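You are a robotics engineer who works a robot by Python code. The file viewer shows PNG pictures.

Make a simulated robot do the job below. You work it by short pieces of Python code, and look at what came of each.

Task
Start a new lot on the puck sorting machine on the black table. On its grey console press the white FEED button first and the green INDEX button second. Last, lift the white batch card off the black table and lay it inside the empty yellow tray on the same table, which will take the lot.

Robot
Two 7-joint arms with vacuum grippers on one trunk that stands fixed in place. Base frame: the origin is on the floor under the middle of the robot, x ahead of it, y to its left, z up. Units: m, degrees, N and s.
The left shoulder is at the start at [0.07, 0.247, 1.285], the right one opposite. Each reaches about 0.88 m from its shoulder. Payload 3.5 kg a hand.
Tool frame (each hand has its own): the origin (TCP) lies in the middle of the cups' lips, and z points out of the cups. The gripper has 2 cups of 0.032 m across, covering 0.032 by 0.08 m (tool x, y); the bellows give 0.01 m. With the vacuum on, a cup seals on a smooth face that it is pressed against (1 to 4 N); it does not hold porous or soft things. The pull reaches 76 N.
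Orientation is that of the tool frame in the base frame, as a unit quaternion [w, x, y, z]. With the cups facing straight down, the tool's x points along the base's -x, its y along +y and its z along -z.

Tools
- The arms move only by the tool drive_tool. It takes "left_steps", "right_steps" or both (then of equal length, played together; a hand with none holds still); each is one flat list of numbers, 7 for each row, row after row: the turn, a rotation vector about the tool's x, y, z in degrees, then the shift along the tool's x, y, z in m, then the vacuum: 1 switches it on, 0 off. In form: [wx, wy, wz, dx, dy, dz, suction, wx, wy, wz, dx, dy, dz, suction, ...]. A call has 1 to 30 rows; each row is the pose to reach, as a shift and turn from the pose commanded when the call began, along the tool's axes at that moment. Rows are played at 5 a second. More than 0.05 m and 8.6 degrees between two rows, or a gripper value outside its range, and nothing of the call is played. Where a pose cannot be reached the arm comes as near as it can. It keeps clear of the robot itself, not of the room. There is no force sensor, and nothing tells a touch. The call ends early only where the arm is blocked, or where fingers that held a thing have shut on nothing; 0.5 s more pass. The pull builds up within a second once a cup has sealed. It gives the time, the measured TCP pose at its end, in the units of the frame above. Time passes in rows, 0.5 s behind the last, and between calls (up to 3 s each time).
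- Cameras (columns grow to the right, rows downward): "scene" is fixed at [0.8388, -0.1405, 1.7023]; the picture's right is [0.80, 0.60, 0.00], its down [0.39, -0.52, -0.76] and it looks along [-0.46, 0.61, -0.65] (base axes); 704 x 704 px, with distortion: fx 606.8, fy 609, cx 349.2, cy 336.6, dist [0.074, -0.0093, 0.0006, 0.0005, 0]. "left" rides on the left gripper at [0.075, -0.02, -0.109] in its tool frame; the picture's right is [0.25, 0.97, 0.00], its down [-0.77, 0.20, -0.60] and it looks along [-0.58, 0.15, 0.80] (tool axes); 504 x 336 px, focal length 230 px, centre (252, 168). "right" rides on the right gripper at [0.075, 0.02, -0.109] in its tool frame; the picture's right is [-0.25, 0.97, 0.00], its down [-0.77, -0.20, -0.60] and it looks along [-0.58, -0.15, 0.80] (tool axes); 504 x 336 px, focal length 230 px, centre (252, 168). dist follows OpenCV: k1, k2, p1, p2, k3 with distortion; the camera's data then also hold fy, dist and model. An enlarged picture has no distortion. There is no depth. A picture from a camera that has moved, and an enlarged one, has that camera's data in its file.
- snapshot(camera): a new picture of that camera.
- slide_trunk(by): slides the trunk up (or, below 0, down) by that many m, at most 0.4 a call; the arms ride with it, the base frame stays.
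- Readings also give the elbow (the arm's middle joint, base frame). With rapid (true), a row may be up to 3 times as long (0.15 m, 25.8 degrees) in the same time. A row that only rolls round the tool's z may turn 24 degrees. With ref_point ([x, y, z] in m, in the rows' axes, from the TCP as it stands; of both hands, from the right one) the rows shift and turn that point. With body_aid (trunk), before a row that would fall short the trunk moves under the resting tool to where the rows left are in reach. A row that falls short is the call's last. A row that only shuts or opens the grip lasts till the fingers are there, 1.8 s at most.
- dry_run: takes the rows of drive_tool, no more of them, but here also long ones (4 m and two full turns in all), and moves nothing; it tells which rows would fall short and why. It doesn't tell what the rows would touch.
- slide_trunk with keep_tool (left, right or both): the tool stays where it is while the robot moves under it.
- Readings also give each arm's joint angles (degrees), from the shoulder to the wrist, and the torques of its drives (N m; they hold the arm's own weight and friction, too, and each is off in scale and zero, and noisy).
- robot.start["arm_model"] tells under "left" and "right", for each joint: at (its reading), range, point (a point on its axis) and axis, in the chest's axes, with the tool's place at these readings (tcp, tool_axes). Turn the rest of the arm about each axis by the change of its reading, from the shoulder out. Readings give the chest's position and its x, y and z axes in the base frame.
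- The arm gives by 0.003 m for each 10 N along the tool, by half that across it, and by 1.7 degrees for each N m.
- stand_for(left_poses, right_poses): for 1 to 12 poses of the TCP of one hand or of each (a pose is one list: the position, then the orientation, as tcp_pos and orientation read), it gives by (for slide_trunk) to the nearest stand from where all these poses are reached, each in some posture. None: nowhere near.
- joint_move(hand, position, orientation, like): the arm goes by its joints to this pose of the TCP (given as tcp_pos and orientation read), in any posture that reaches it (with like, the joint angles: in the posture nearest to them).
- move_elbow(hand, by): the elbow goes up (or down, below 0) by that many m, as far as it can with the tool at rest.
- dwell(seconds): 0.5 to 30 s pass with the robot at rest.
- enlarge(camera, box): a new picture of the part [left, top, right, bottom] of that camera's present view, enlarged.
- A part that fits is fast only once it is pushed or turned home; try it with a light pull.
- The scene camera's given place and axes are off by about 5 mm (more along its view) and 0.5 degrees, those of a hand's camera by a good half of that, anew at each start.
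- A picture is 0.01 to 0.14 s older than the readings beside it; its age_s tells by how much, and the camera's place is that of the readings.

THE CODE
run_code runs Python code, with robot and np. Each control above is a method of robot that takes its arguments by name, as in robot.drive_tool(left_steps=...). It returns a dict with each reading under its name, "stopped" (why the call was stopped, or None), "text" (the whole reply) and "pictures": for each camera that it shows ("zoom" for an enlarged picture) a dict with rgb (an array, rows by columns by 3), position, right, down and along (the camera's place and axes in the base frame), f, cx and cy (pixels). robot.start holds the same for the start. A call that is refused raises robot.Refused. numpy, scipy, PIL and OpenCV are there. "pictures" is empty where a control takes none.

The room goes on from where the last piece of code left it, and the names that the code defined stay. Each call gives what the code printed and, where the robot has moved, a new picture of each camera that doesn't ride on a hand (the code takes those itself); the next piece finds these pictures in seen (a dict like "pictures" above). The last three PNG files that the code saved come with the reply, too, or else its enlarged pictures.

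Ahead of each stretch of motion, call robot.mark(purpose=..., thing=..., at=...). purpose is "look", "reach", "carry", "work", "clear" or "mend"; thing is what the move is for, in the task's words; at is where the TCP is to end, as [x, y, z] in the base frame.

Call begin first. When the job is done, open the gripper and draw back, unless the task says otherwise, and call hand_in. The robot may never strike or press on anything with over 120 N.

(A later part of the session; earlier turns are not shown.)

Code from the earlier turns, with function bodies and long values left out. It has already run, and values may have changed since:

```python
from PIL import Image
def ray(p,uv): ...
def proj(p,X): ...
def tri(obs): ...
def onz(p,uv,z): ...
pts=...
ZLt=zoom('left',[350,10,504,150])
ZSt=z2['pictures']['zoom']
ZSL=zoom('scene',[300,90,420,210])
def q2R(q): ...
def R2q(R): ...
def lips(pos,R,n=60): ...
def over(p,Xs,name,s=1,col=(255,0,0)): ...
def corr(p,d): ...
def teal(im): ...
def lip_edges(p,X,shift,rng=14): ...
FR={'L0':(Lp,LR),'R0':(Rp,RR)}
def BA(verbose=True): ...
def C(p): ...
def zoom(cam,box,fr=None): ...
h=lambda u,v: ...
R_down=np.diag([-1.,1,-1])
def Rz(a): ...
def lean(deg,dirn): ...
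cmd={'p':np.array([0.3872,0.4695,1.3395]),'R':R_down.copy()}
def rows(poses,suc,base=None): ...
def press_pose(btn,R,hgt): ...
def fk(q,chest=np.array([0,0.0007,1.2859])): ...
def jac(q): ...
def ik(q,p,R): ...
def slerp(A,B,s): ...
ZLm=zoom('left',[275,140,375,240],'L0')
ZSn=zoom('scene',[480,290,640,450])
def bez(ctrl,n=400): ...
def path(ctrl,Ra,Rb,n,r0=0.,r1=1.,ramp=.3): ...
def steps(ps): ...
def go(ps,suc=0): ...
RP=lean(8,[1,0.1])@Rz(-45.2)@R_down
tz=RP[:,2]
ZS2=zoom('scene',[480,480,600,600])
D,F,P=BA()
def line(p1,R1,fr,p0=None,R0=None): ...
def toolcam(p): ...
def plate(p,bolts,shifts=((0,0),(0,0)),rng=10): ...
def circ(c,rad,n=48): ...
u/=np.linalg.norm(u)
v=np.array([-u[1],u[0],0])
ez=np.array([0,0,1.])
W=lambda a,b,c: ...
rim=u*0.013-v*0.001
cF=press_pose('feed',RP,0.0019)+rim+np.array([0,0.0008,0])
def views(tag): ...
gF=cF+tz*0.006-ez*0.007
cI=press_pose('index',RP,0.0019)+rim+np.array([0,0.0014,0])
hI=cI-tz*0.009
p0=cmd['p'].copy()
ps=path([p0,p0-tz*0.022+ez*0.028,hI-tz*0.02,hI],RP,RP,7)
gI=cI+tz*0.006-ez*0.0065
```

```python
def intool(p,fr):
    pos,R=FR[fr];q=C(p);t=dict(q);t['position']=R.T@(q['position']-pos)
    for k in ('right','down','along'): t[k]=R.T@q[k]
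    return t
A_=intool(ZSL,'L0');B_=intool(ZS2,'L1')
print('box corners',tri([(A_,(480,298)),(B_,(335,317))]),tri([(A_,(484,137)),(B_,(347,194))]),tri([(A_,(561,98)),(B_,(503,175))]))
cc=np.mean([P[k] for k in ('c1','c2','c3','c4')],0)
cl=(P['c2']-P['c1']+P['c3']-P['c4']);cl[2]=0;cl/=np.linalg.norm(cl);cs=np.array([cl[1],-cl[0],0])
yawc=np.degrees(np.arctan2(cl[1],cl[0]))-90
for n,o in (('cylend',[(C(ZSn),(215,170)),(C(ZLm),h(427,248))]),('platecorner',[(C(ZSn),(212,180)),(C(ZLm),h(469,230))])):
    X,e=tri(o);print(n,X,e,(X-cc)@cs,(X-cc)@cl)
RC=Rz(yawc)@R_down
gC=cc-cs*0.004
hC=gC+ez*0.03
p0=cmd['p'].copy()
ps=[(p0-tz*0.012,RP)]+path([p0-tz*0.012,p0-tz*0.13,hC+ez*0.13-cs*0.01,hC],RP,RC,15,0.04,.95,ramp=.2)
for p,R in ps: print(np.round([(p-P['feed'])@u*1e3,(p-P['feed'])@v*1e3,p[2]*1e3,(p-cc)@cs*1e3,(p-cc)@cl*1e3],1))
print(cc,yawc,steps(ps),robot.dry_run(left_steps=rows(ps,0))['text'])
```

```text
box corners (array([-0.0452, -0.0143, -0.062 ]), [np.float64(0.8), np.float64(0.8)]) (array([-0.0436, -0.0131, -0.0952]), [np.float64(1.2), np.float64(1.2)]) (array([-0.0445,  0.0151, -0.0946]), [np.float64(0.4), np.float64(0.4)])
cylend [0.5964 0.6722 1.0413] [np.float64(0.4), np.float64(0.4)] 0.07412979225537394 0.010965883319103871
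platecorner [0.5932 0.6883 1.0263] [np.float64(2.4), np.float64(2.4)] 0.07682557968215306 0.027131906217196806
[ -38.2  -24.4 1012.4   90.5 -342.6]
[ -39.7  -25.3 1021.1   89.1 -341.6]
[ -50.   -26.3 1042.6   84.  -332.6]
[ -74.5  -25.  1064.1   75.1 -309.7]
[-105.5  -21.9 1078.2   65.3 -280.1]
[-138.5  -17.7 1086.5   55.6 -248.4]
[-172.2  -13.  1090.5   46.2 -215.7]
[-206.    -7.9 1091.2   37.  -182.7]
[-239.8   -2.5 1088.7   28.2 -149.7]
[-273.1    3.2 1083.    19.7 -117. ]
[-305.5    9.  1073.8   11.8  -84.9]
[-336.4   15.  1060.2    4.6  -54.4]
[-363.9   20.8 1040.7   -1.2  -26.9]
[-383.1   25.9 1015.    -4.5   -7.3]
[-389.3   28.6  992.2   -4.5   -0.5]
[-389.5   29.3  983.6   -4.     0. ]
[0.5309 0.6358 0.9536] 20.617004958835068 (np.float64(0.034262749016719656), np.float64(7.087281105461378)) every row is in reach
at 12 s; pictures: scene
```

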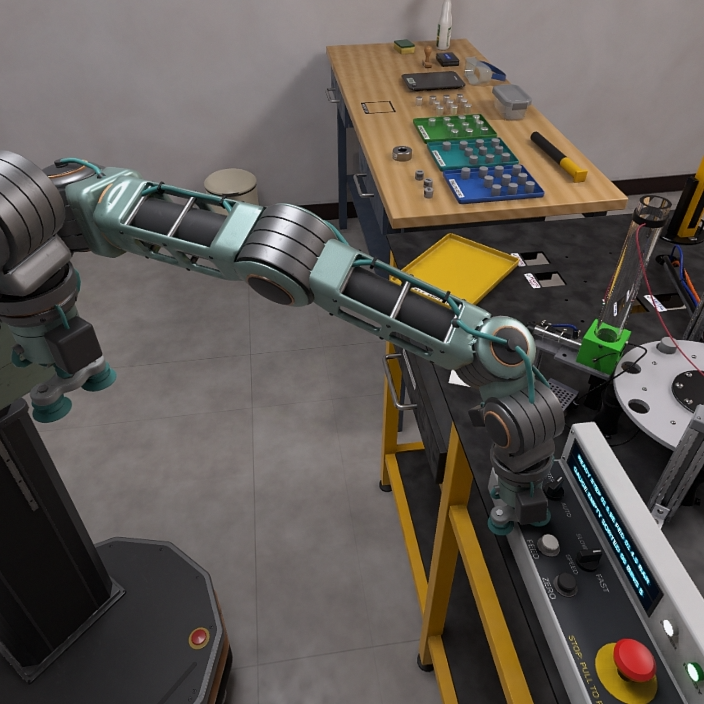

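```python
def along(B,Ra,Rb,stepsmm,r0,r1):
    s=np.r_[0,np.cumsum(np.linalg.norm(np.diff(B,axis=0),axis=1))];L=s[-1]
    head,mid,tail=stepsmm
    rest=L*1000-sum(head)-sum(tail);n=max(1,int(round(rest/mid)))
    a=np.cumsum(list(head)+[rest/n]*n+list(tail))/1000;out=[]
    for x in a:
        b=np.clip((x/L-r0)/(r1-r0),0,1);b=.5*b+.5*b*b*(3-2*b)
        out.append((np.array([np.interp(x,s,B[:,j]) for j in range(3)]),slerp(Ra,Rb,b)))
    return out
gC=cc-cs*0.002-ez*0.004+np.array([0,0.0008,0])
hC=gC+ez*0.022
B=np.vstack([bez([p0,p0-tz*0.012],10)[:-1],bez([p0-tz*0.012,p0-tz*0.12,hC+ez*0.13-cs*0.005,hC])[:-1],bez([hC,gC],10)])
ps=along(B,RP,RC,([9,19,30],38,[29,20,12,7,4,2]),0.06,0.88)
print(len(ps),steps(ps));d=robot.dry_run(left_steps=rows(ps,0));print(d['text'])
assert 'every row' in d['text'] and steps(ps)[1]<8.5
robot.mark(purpose='reach',thing='white batch card',at=[float(x) for x in gC])
r=go(ps,[0]*(len(ps)-2)+[1,1])
FR['L7']=(np.array(r['left_tcp_pos']),q2R(r['left_orientation']))
L7=robot.snapshot(camera='left')['pictures']['left'];L7['cam']='left';L7['fr']='L7'
Z7=zoom('left',[165,110,325,217],'L7')
Image.fromarray(np.vstack([over(C(L7),[P[k] for k in ('c1','c2','c3','c4','t1','t2')],None,2),over(Z7,[],None,2)])).save('a.png')
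ZS7=zoom('scene',[415,305,535,425]);over(ZS7,[],'b.png');
```

```text
18 (np.float64(0.03743450664619738), np.float64(8.042794634338046))
every row is in reach
time_s: 16.3
left_tcp_pos: [0.5304, 0.6345, 0.9523]
left_orientation: [0.001, -0.178, 0.984, 0.0]
left_joint angles: [106.6, 30.8, -33.7, 60.6, -32.6, -40.1, 4.4]
left_joint torques: [11.12, -1.51, -2.14, -0.51, -0.28, -0.33, -0.2]
left_elbow: [0.3626, 0.4453, 1.3487]
right_tcp_pos: [0.3868, 0.0233, 1.2903]
right_orientation: [0.0, -0.001, 1.0, 0.0]
right_joint angles: [154.3, 1.5, 63.3, 105.2, 44.7, -55.4, 21.5]
right_joint torques: [12.97, 4.52, 2.34, -6.79, -0.11, -0.03, 0.18]
right_elbow: [0.2375, -0.2299, 1.6018]
left joints allow a turn about the tool's z of: [220.0, -250.0]
trunk travel left (down, up): [-0.781, 0.059]
chest position: [-0.0012, -0.0005, 1.2856]
chest axes: [[1.0, 0.0001, 0.0005], [-0.0001, 1.0, 0.0007], [-0.0005, -0.0007, 1.0]]
err mm [ 1.3767 -1.4258  2.6832] deg [ 0.0205 -0.1127  0.1098]
at 16 s; pictures: scene, a.png, b.png
```

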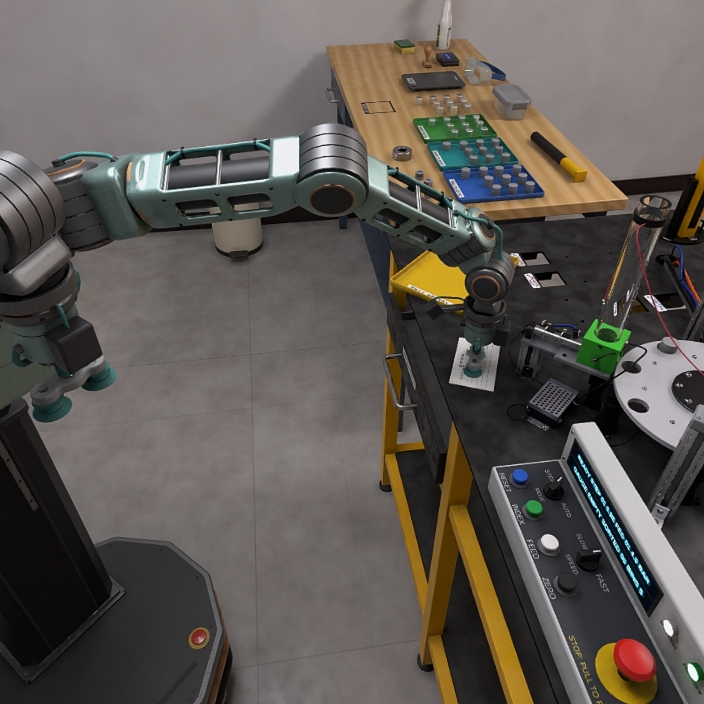

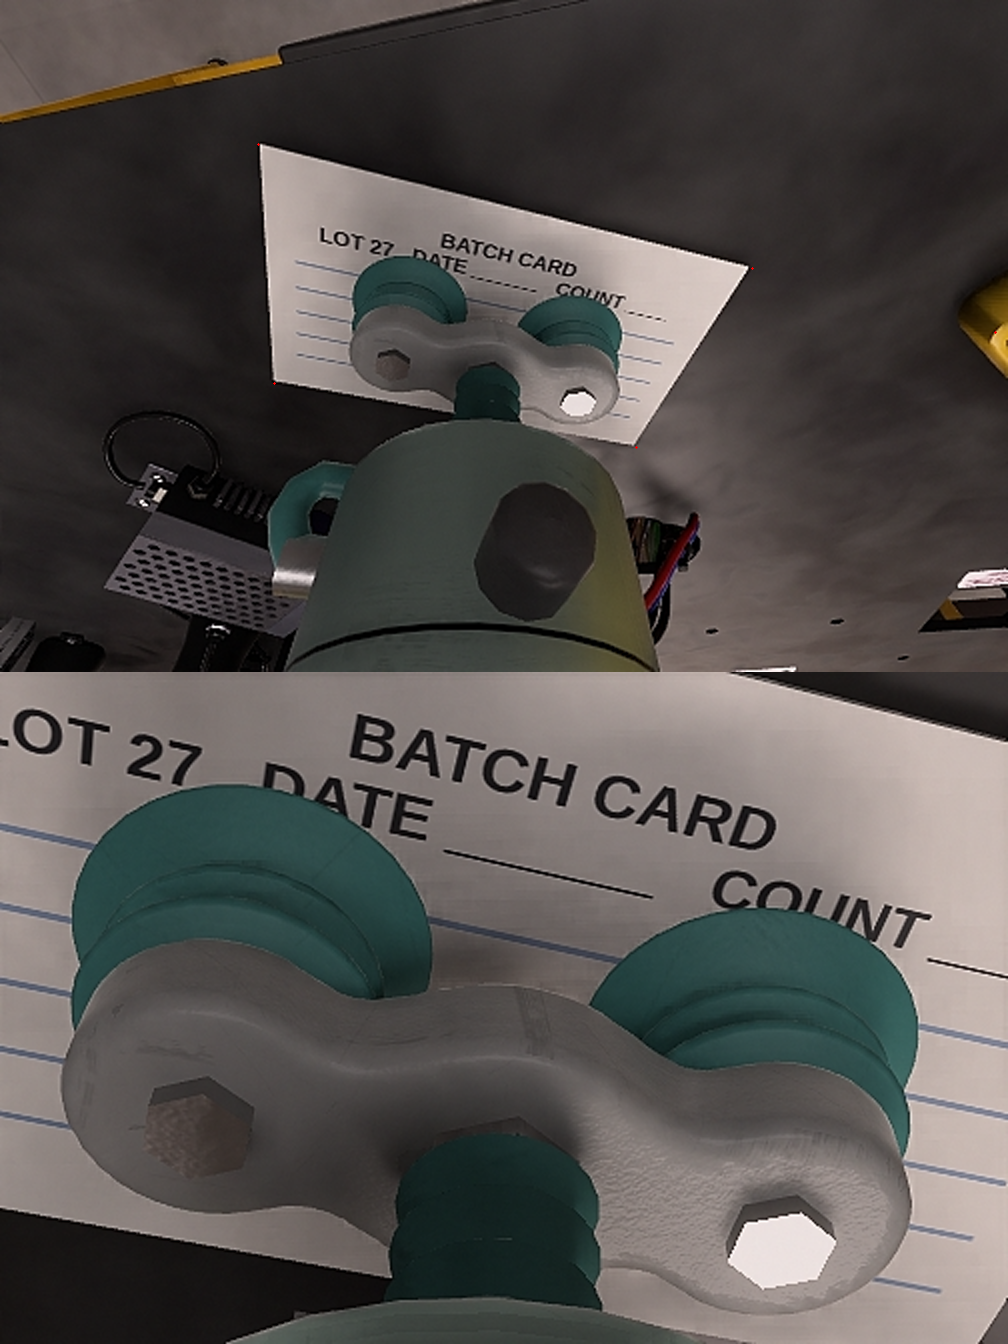

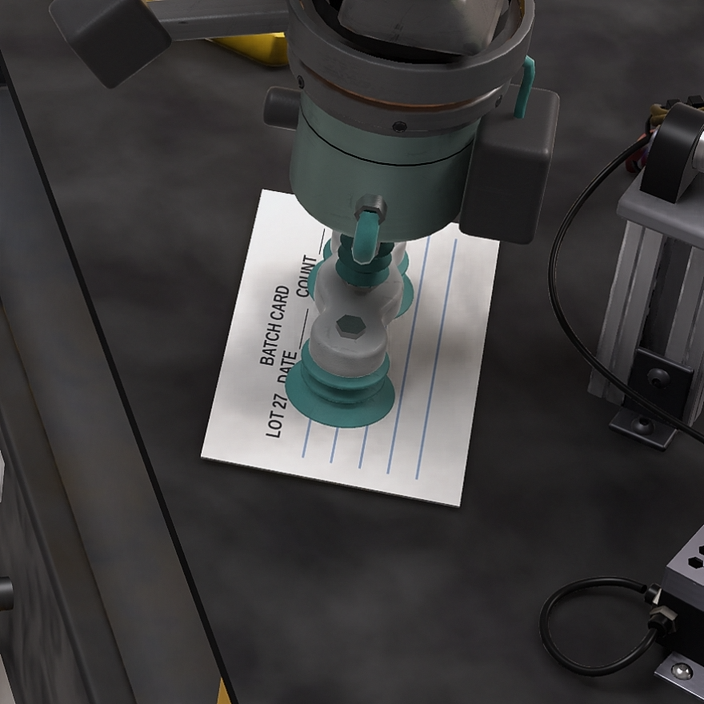

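```python
pts['lab1']=[(ZSt,(139,262)),(ZLt,(285,84))]
pts['lab2']=[(ZSt,(300,331)),(ZLt,(203,212))]
D,F,P=BA(False)
print({k:P[k] for k in ('t1','t2','t3','lab1','lab2','c1')})
T=[onz(C(ZSt),uv,0.965) for uv in ((72,248),(333,361),(530,171),(283,80))]
print(T)
tc=np.mean(T,0);tl=T[2]-T[1]+T[3]-T[0];yawt=np.degrees(np.arctan2(tl[1],tl[0]))-90
print(tc,yawt)
edge=[onz(C(ZSt),uv,0.952) for uv in ((60,87),(283,703))];print('table edge v',[(e-P['feed'])@v for e in edge],'tray centre v',(tc-P['feed'])@v)
print(fk(r['left_joint angles'])[0])
RT=Rz(yawt)@R_down
gT=np.array([tc[0],tc[1],0.9545])
hT=gT+ez*0.014
p0=cmd['p'].copy()
B=np.vstack([bez([p0,p0+ez*0.014],10)[:-1],bez([p0+ez*0.014,p0+ez*0.09,hT+ez*0.085,hT])])
ps=along(B,RC,RT,([4,9,16,24],32,[25,17,10,4]),0.08,0.9)
for p,R in ps: print(p)
print(len(ps),steps(ps));d=robot.dry_run(left_steps=rows(ps+[(gT,RT)],1));print(d['text'])
```

```text
{'t1': array([0.2725, 0.7483, 0.9626]), 't2': array([0.4471, 0.7419, 0.9645]), 't3': array([0.4553, 0.9763, 0.9664]), 'lab1': array([0.3058, 0.7686, 0.9545]), 'lab2': array([0.4153, 0.7665, 0.9533]), 'c1': array([0.5178, 0.563 , 0.9535])}
[array([0.2733, 0.7428, 0.965 ]), array([0.45  , 0.7391, 0.965 ]), array([0.456 , 0.9815, 0.965 ]), array([0.2783, 0.9856, 0.965 ])]
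[0.3644 0.8622 0.965 ] -1.304909586232455
table edge v [np.float64(-0.043545879363397336), np.float64(-0.04234198820746128)] tray centre v 0.07393053093138478
[0.5299 0.6357 0.9519]
[0.529  0.6359 0.9536]
[0.529  0.6359 0.9626]
[0.5269 0.6388 0.978 ]
[0.5174 0.6519 0.9955]
[0.4999 0.676  1.0106]
[0.4809 0.7021 1.0196]
[0.4614 0.7289 1.0247]
[0.4417 0.756  1.0266]
[0.422  0.7831 1.0253]
[0.4025 0.8099 1.0203]
[0.3838 0.8356 1.0098]
[0.3716 0.8523 0.996 ]
[0.366  0.8601 0.9822]
[0.3645 0.8621 0.9725]
[0.3644 0.8622 0.9685]
15 (np.float64(0.03353271446943814), np.float64(3.250836391957389))
left hand would fall short: row 16 (row 16: the arm is stretched; short by 0.005 m and 0.0 degrees; the last pose is in reach with the trunk moved by -0.05 m; with body_aid the robot looks for a place from which the rows are in reach)
at 16 s; pictures: scene
```

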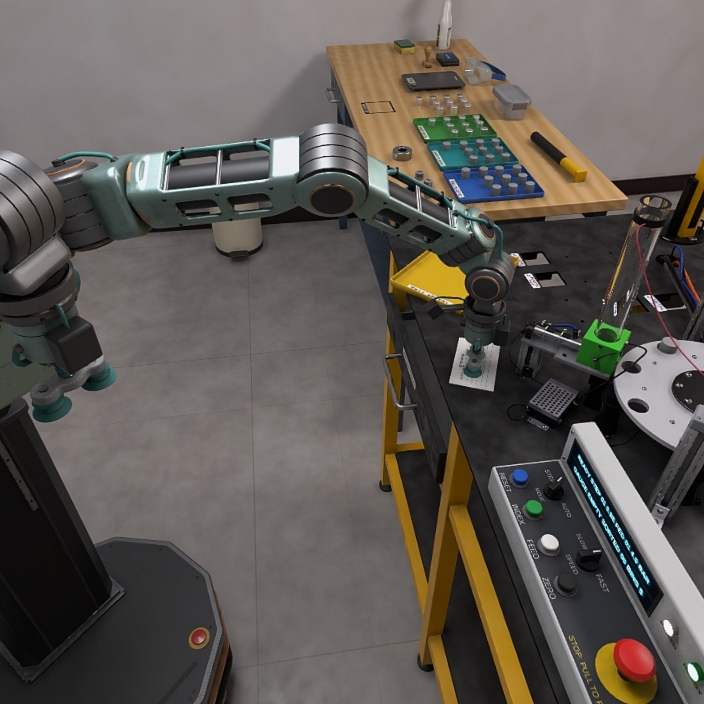

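```python
gT=np.array([0.364,0.838,0.9545])
hT=gT+ez*0.012
B=np.vstack([bez([p0,p0+ez*0.014],10)[:-1],bez([p0+ez*0.014,p0+ez*0.09,hT+ez*0.085,hT])])
ps=along(B,RC,RT,([4,9,16,24],32,[25,17,10,4]),0.08,0.9)
print(len(ps),steps(ps));d=robot.dry_run(left_steps=rows(ps+[(gT-ez*0.004,RT)],1));print(d['text'])
assert 'every row' in d['text']
robot.mark(purpose='carry',thing='white batch card',at=[float(x) for x in gT])
r=go(ps,1)
FR['L8']=(np.array(r['left_tcp_pos']),q2R(r['left_orientation']))
L8=robot.snapshot(camera='left')['pictures']['left'];L8['cam']='left';L8['fr']='L8'
over(C(L8),[P[k] for k in ('lab1','lab2','t1','t2','t3')],'a.png',2)
ZS8=zoom('scene',[385,200,525,340]);over(ZS8,[],'b.png');
print(fk(r['left_joint angles'])[0])
```

```text
15 (np.float64(0.031060842922357272), np.float64(3.1713538236592083))
every row is in reach
time_s: 19.6
left_tcp_pos: [0.3642, 0.837, 0.9648]
left_orientation: [0.001, 0.009, 1.0, -0.001]
left_joint angles: [96.8, 63.1, -23.4, 28.9, -35.8, -59.3, -33.5]
left_joint torques: [8.39, -0.73, -1.81, -3.72, -0.01, -0.07, -0.08]
left_elbow: [0.2243, 0.5712, 1.2747]
right_tcp_pos: [0.3873, 0.0243, 1.29]
right_orientation: [0.0, -0.001, 1.0, 0.0]
right_joint angles: [154.3, 1.5, 63.3, 105.2, 44.7, -55.5, 21.5]
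right_joint torques: [13.78, 4.07, 1.99, -7.27, -0.06, -0.11, 0.18]
right_elbow: [0.2393, -0.2262, 1.5986]
left joints allow a turn about the tool's z of: [150.0, -280.0]
trunk travel left (down, up): [-0.781, 0.059]
chest position: [-0.0, 0.0001, 1.2842]
chest axes: [[1.0, 0.0001, -0.0001], [-0.0001, 1.0, -0.0003], [0.0001, 0.0003, 1.0]]
err mm [ 0.2 -1.  -1.7] deg [ 0.1133 -0.1159 -0.2736]
[0.3635 0.8379 0.9667]
at 20 s; pictures: scene, a.png, b.png
```

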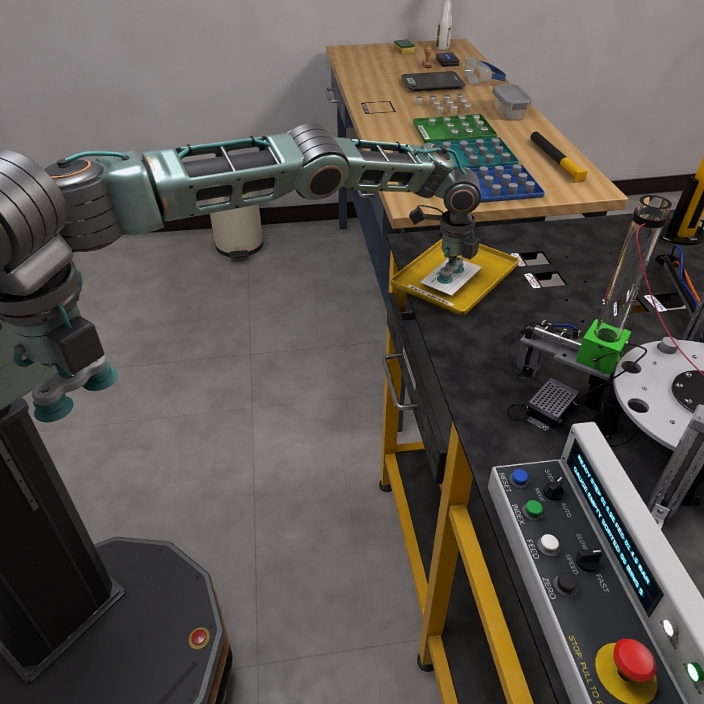

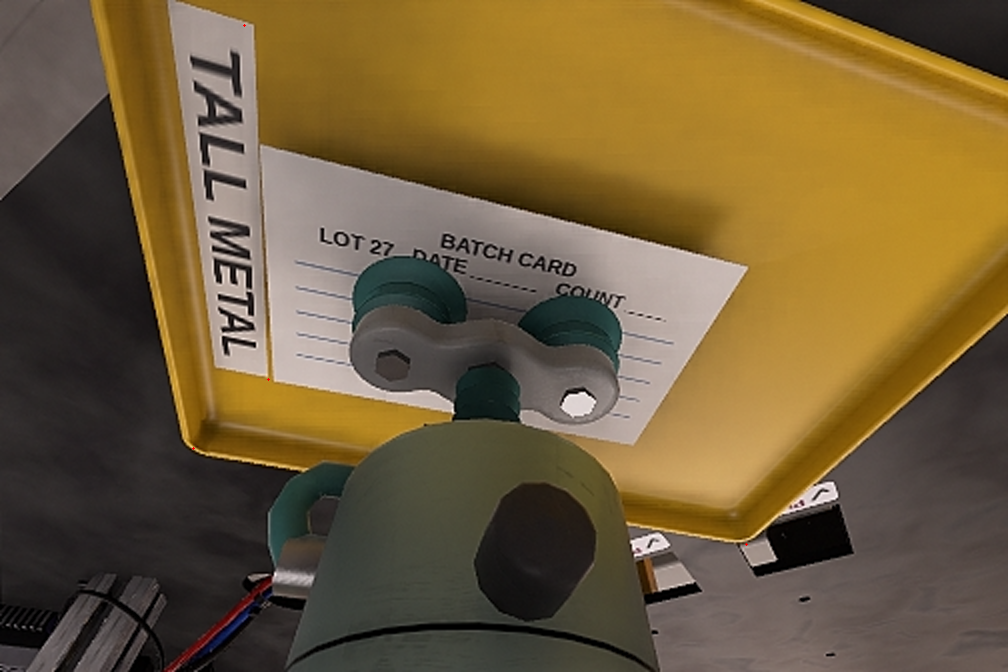

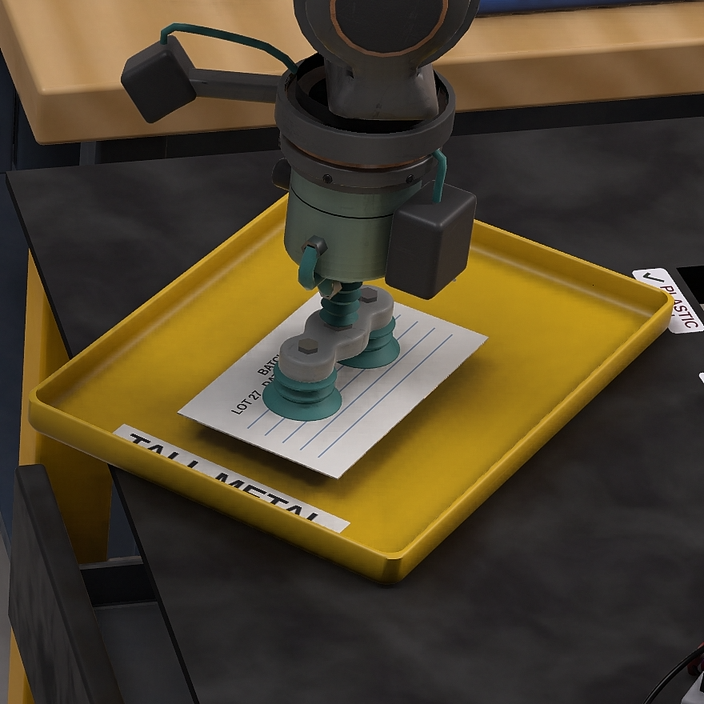

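```python
zs=[tri([(C(L8),h(254,26)),(C(ZS8),(124,424))]),tri([(C(L8),h(269,378)),(C(ZS8),(350,523))])]
zc=[tri([(C(L8),h(261,145)),(C(ZS8),(178,411))]),tri([(C(L8),h(274,381)),(C(ZS8),(336,478))])]
print(zs,zc)
gap=np.mean([a[0][2] for a in zc])-np.mean([a[0][2] for a in zs]);print('gap',gap)
assert 0.008<gap<0.016
gT=cmd['p']-ez*(gap+0.0005)
robot.mark(purpose='carry',thing='white batch card',at=[float(x) for x in gT])
r=go(line(gT,RT,[.3,.68,.92,1,1,1]),[1,1,1,1,1,0])
L9=robot.snapshot(camera='left')['pictures']['left'];over(L9,[],'a.png',2)
ZS9=zoom('scene',[385,200,525,340]);over(ZS9,[],'b.png');
```

```text
[(array([0.3055, 0.7702, 0.9532]), [np.float64(0.1), np.float64(0.1)]), (array([0.4149, 0.7667, 0.9532]), [np.float64(0.2), np.float64(0.2)])] [(array([0.3272, 0.7755, 0.966 ]), [np.float64(0.2), np.float64(0.2)]), (array([0.4027, 0.774 , 0.9659]), [np.float64(0.1), np.float64(0.1)])]
gap 0.012711708732035643
time_s: 21.2
left_tcp_pos: [0.3649, 0.8381, 0.9532]
left_orientation: [0.001, 0.009, 1.0, 0.0]
left_joint angles: [93.5, 63.3, -19.3, 27.9, -33.3, -59.3, -35.3]
left_joint torques: [11.01, -1.05, -1.81, -6.41, -0.05, 0.05, -0.13]
left_elbow: [0.221, 0.5695, 1.2641]
right_tcp_pos: [0.3874, 0.0244, 1.2899]
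right_orientation: [0.0, -0.001, 1.0, 0.0]
right_joint angles: [154.3, 1.5, 63.3, 105.2, 44.7, -55.5, 21.5]
right_joint torques: [13.85, 4.38, 2.02, -7.14, -0.07, -0.19, 0.18]
right_elbow: [0.2393, -0.2262, 1.5986]
left joints allow a turn about the tool's z of: [140.0, -270.0]
trunk travel left (down, up): [-0.781, 0.059]
chest position: [-0.0, 0.0003, 1.2841]
chest axes: [[1.0, 0.0, -0.0002], [0.0, 1.0, -0.0004], [0.0002, 0.0004, 1.0]]
err mm [ 0.9     0.1    -0.0883] deg [-0.0013 -0.1146 -0.2736]
at 21 s; pictures: scene, a.png, b.png
```

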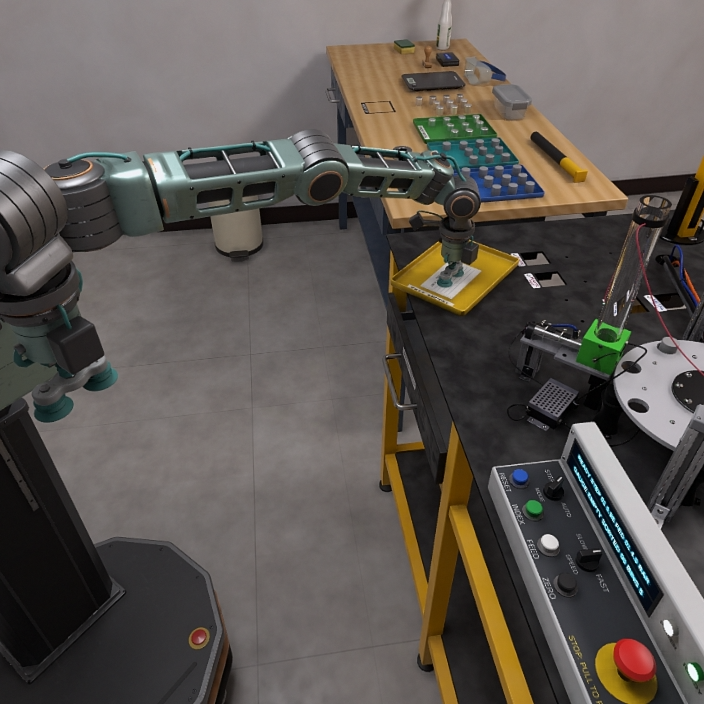

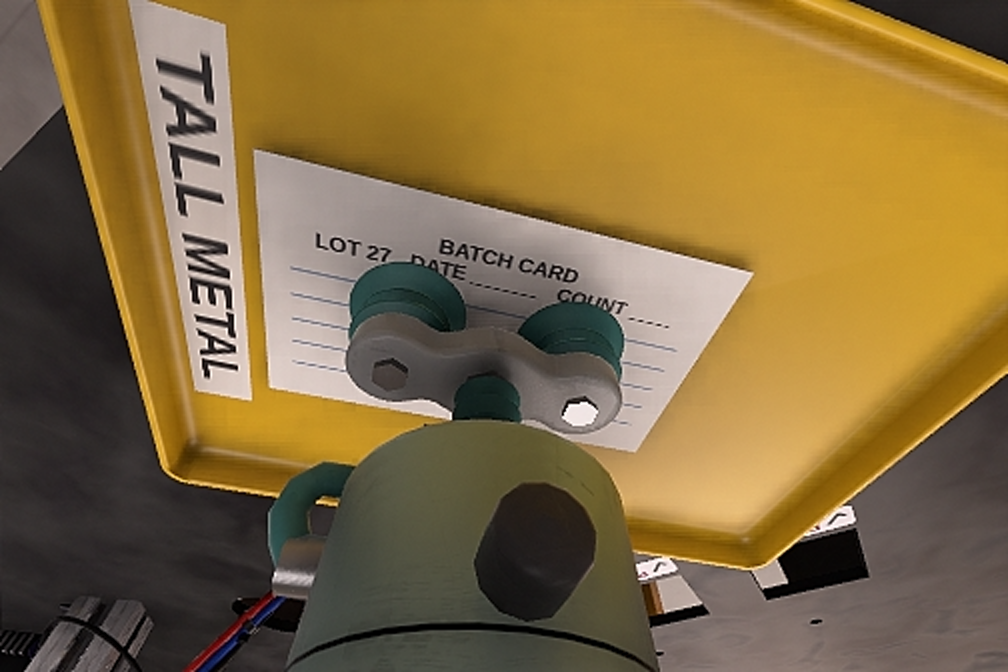

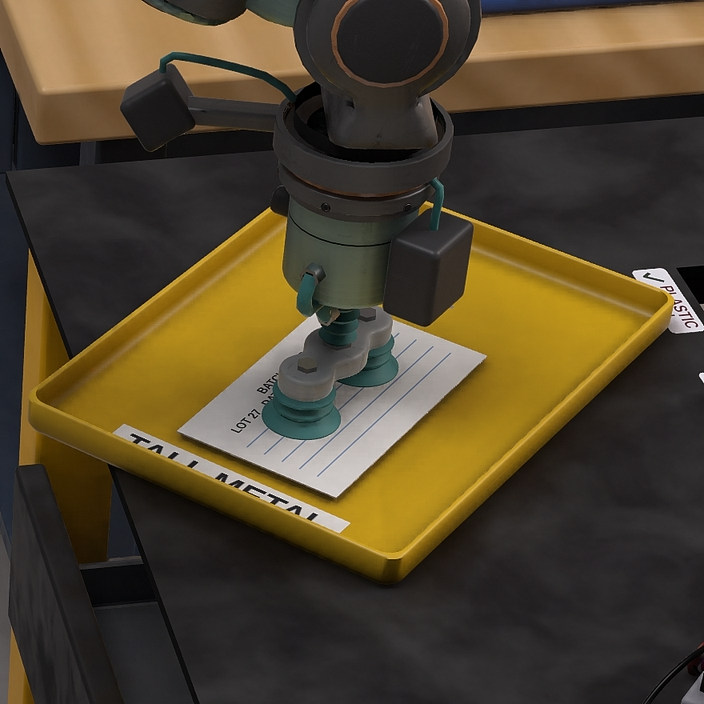

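```python
p0=cmd['p'].copy();e=p0+np.array([-0.04,-0.08,0.18])
B=bez([p0,p0+ez*0.11,e])
ps=along(B,RT,RT,([4,10,20,30],38,[30,20,8]),0,1)
d=robot.dry_run(left_steps=rows(ps,0));assert 'every row' in d['text'];print(steps(ps))
robot.mark(purpose='clear',thing='white batch card',at=[float(x) for x in e])
r=go(ps,0)
over(zoom('scene',[370,210,570,410]),[],'a.png');over(zoom('scene',[470,410,704,644]),[],'b.png')
over(robot.snapshot(camera='left')['pictures']['left'],[],'c.png',2);
```

```text
(np.float64(0.043268897963694784), np.float64(2.6910009925103084e-17))
time_s: 23.4
left_tcp_pos: [0.3226, 0.7575, 1.1334]
left_orientation: [0.0, 0.012, 1.0, 0.002]
left_joint angles: [128.3, 37.2, -78.3, 70.0, -64.7, -40.1, -24.6]
left_joint torques: [12.36, -10.63, -5.79, -5.21, -0.04, -0.13, -0.1]
left_elbow: [0.2829, 0.4851, 1.4446]
right_tcp_pos: [0.3873, 0.0241, 1.29]
right_orientation: [0.0, -0.001, 1.0, 0.0]
right_joint angles: [154.3, 1.5, 63.3, 105.2, 44.7, -55.5, 21.5]
right_joint torques: [13.26, 4.76, 2.19, -7.01, -0.15, -0.08, 0.24]
right_elbow: [0.2356, -0.2286, 1.6024]
left joints allow a turn about the tool's z of: [150.0, -280.0]
trunk travel left (down, up): [-0.781, 0.059]
chest position: [-0.0001, 0.0, 1.2842]
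chest axes: [[1.0, 0.0002, -0.0001], [-0.0002, 1.0, -0.0002], [0.0001, 0.0002, 1.0]]
err mm [-1.4    -0.5     0.1117] deg [-0.2292  0.0026  0.0701]
at 23 s; pictures: scene, a.png, b.png, c.png
```

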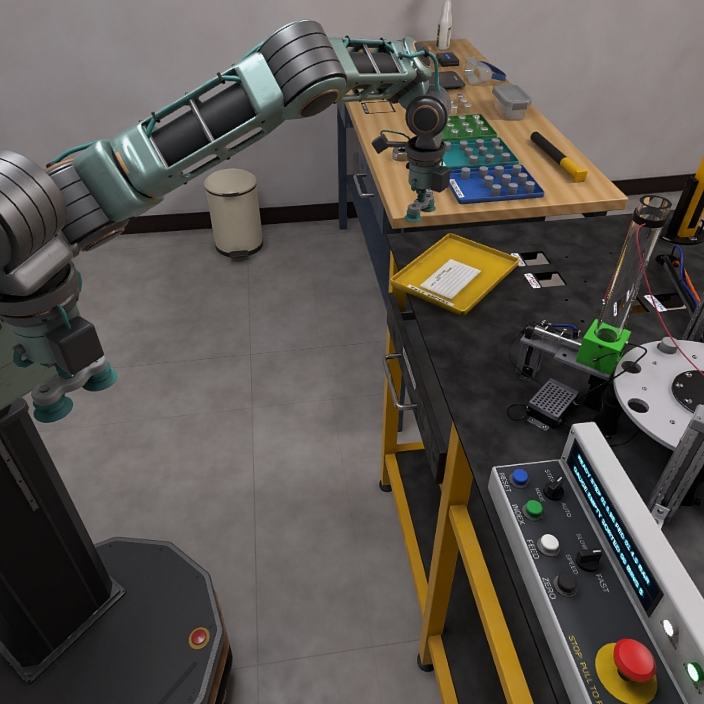

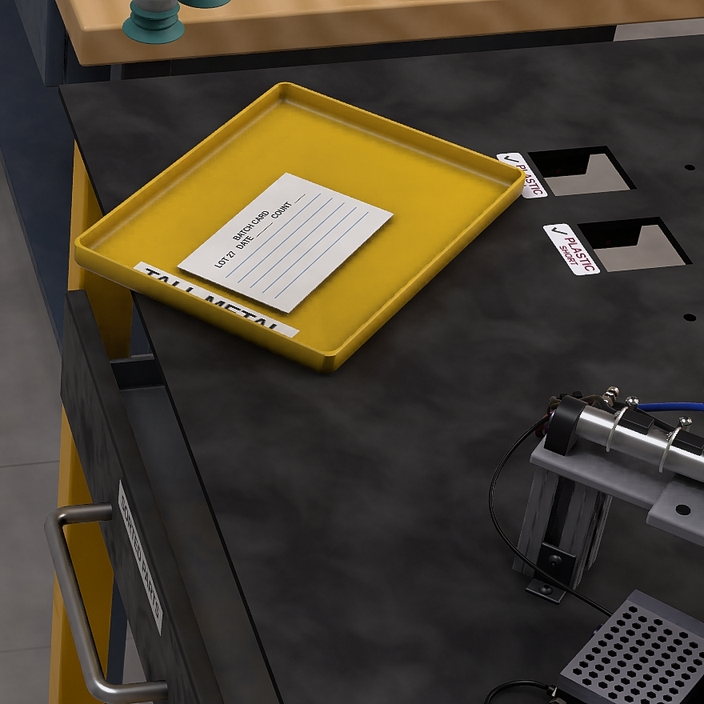

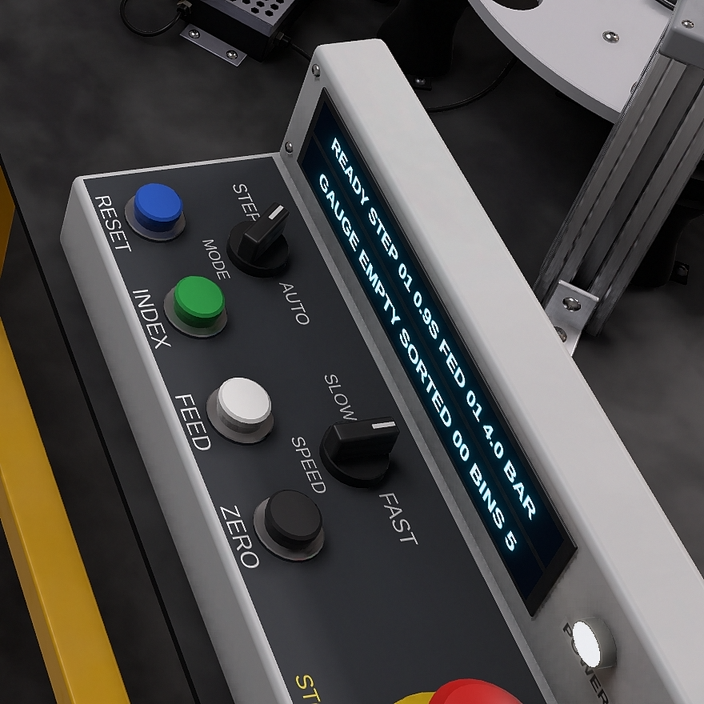

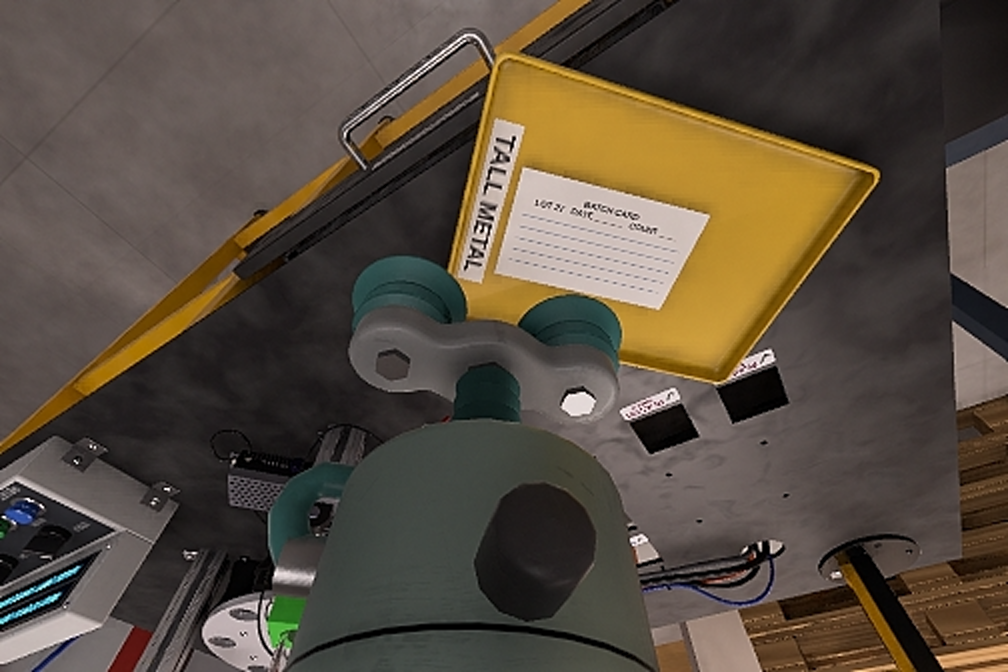

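Request:
hand_in()

```text
Handed in.
```

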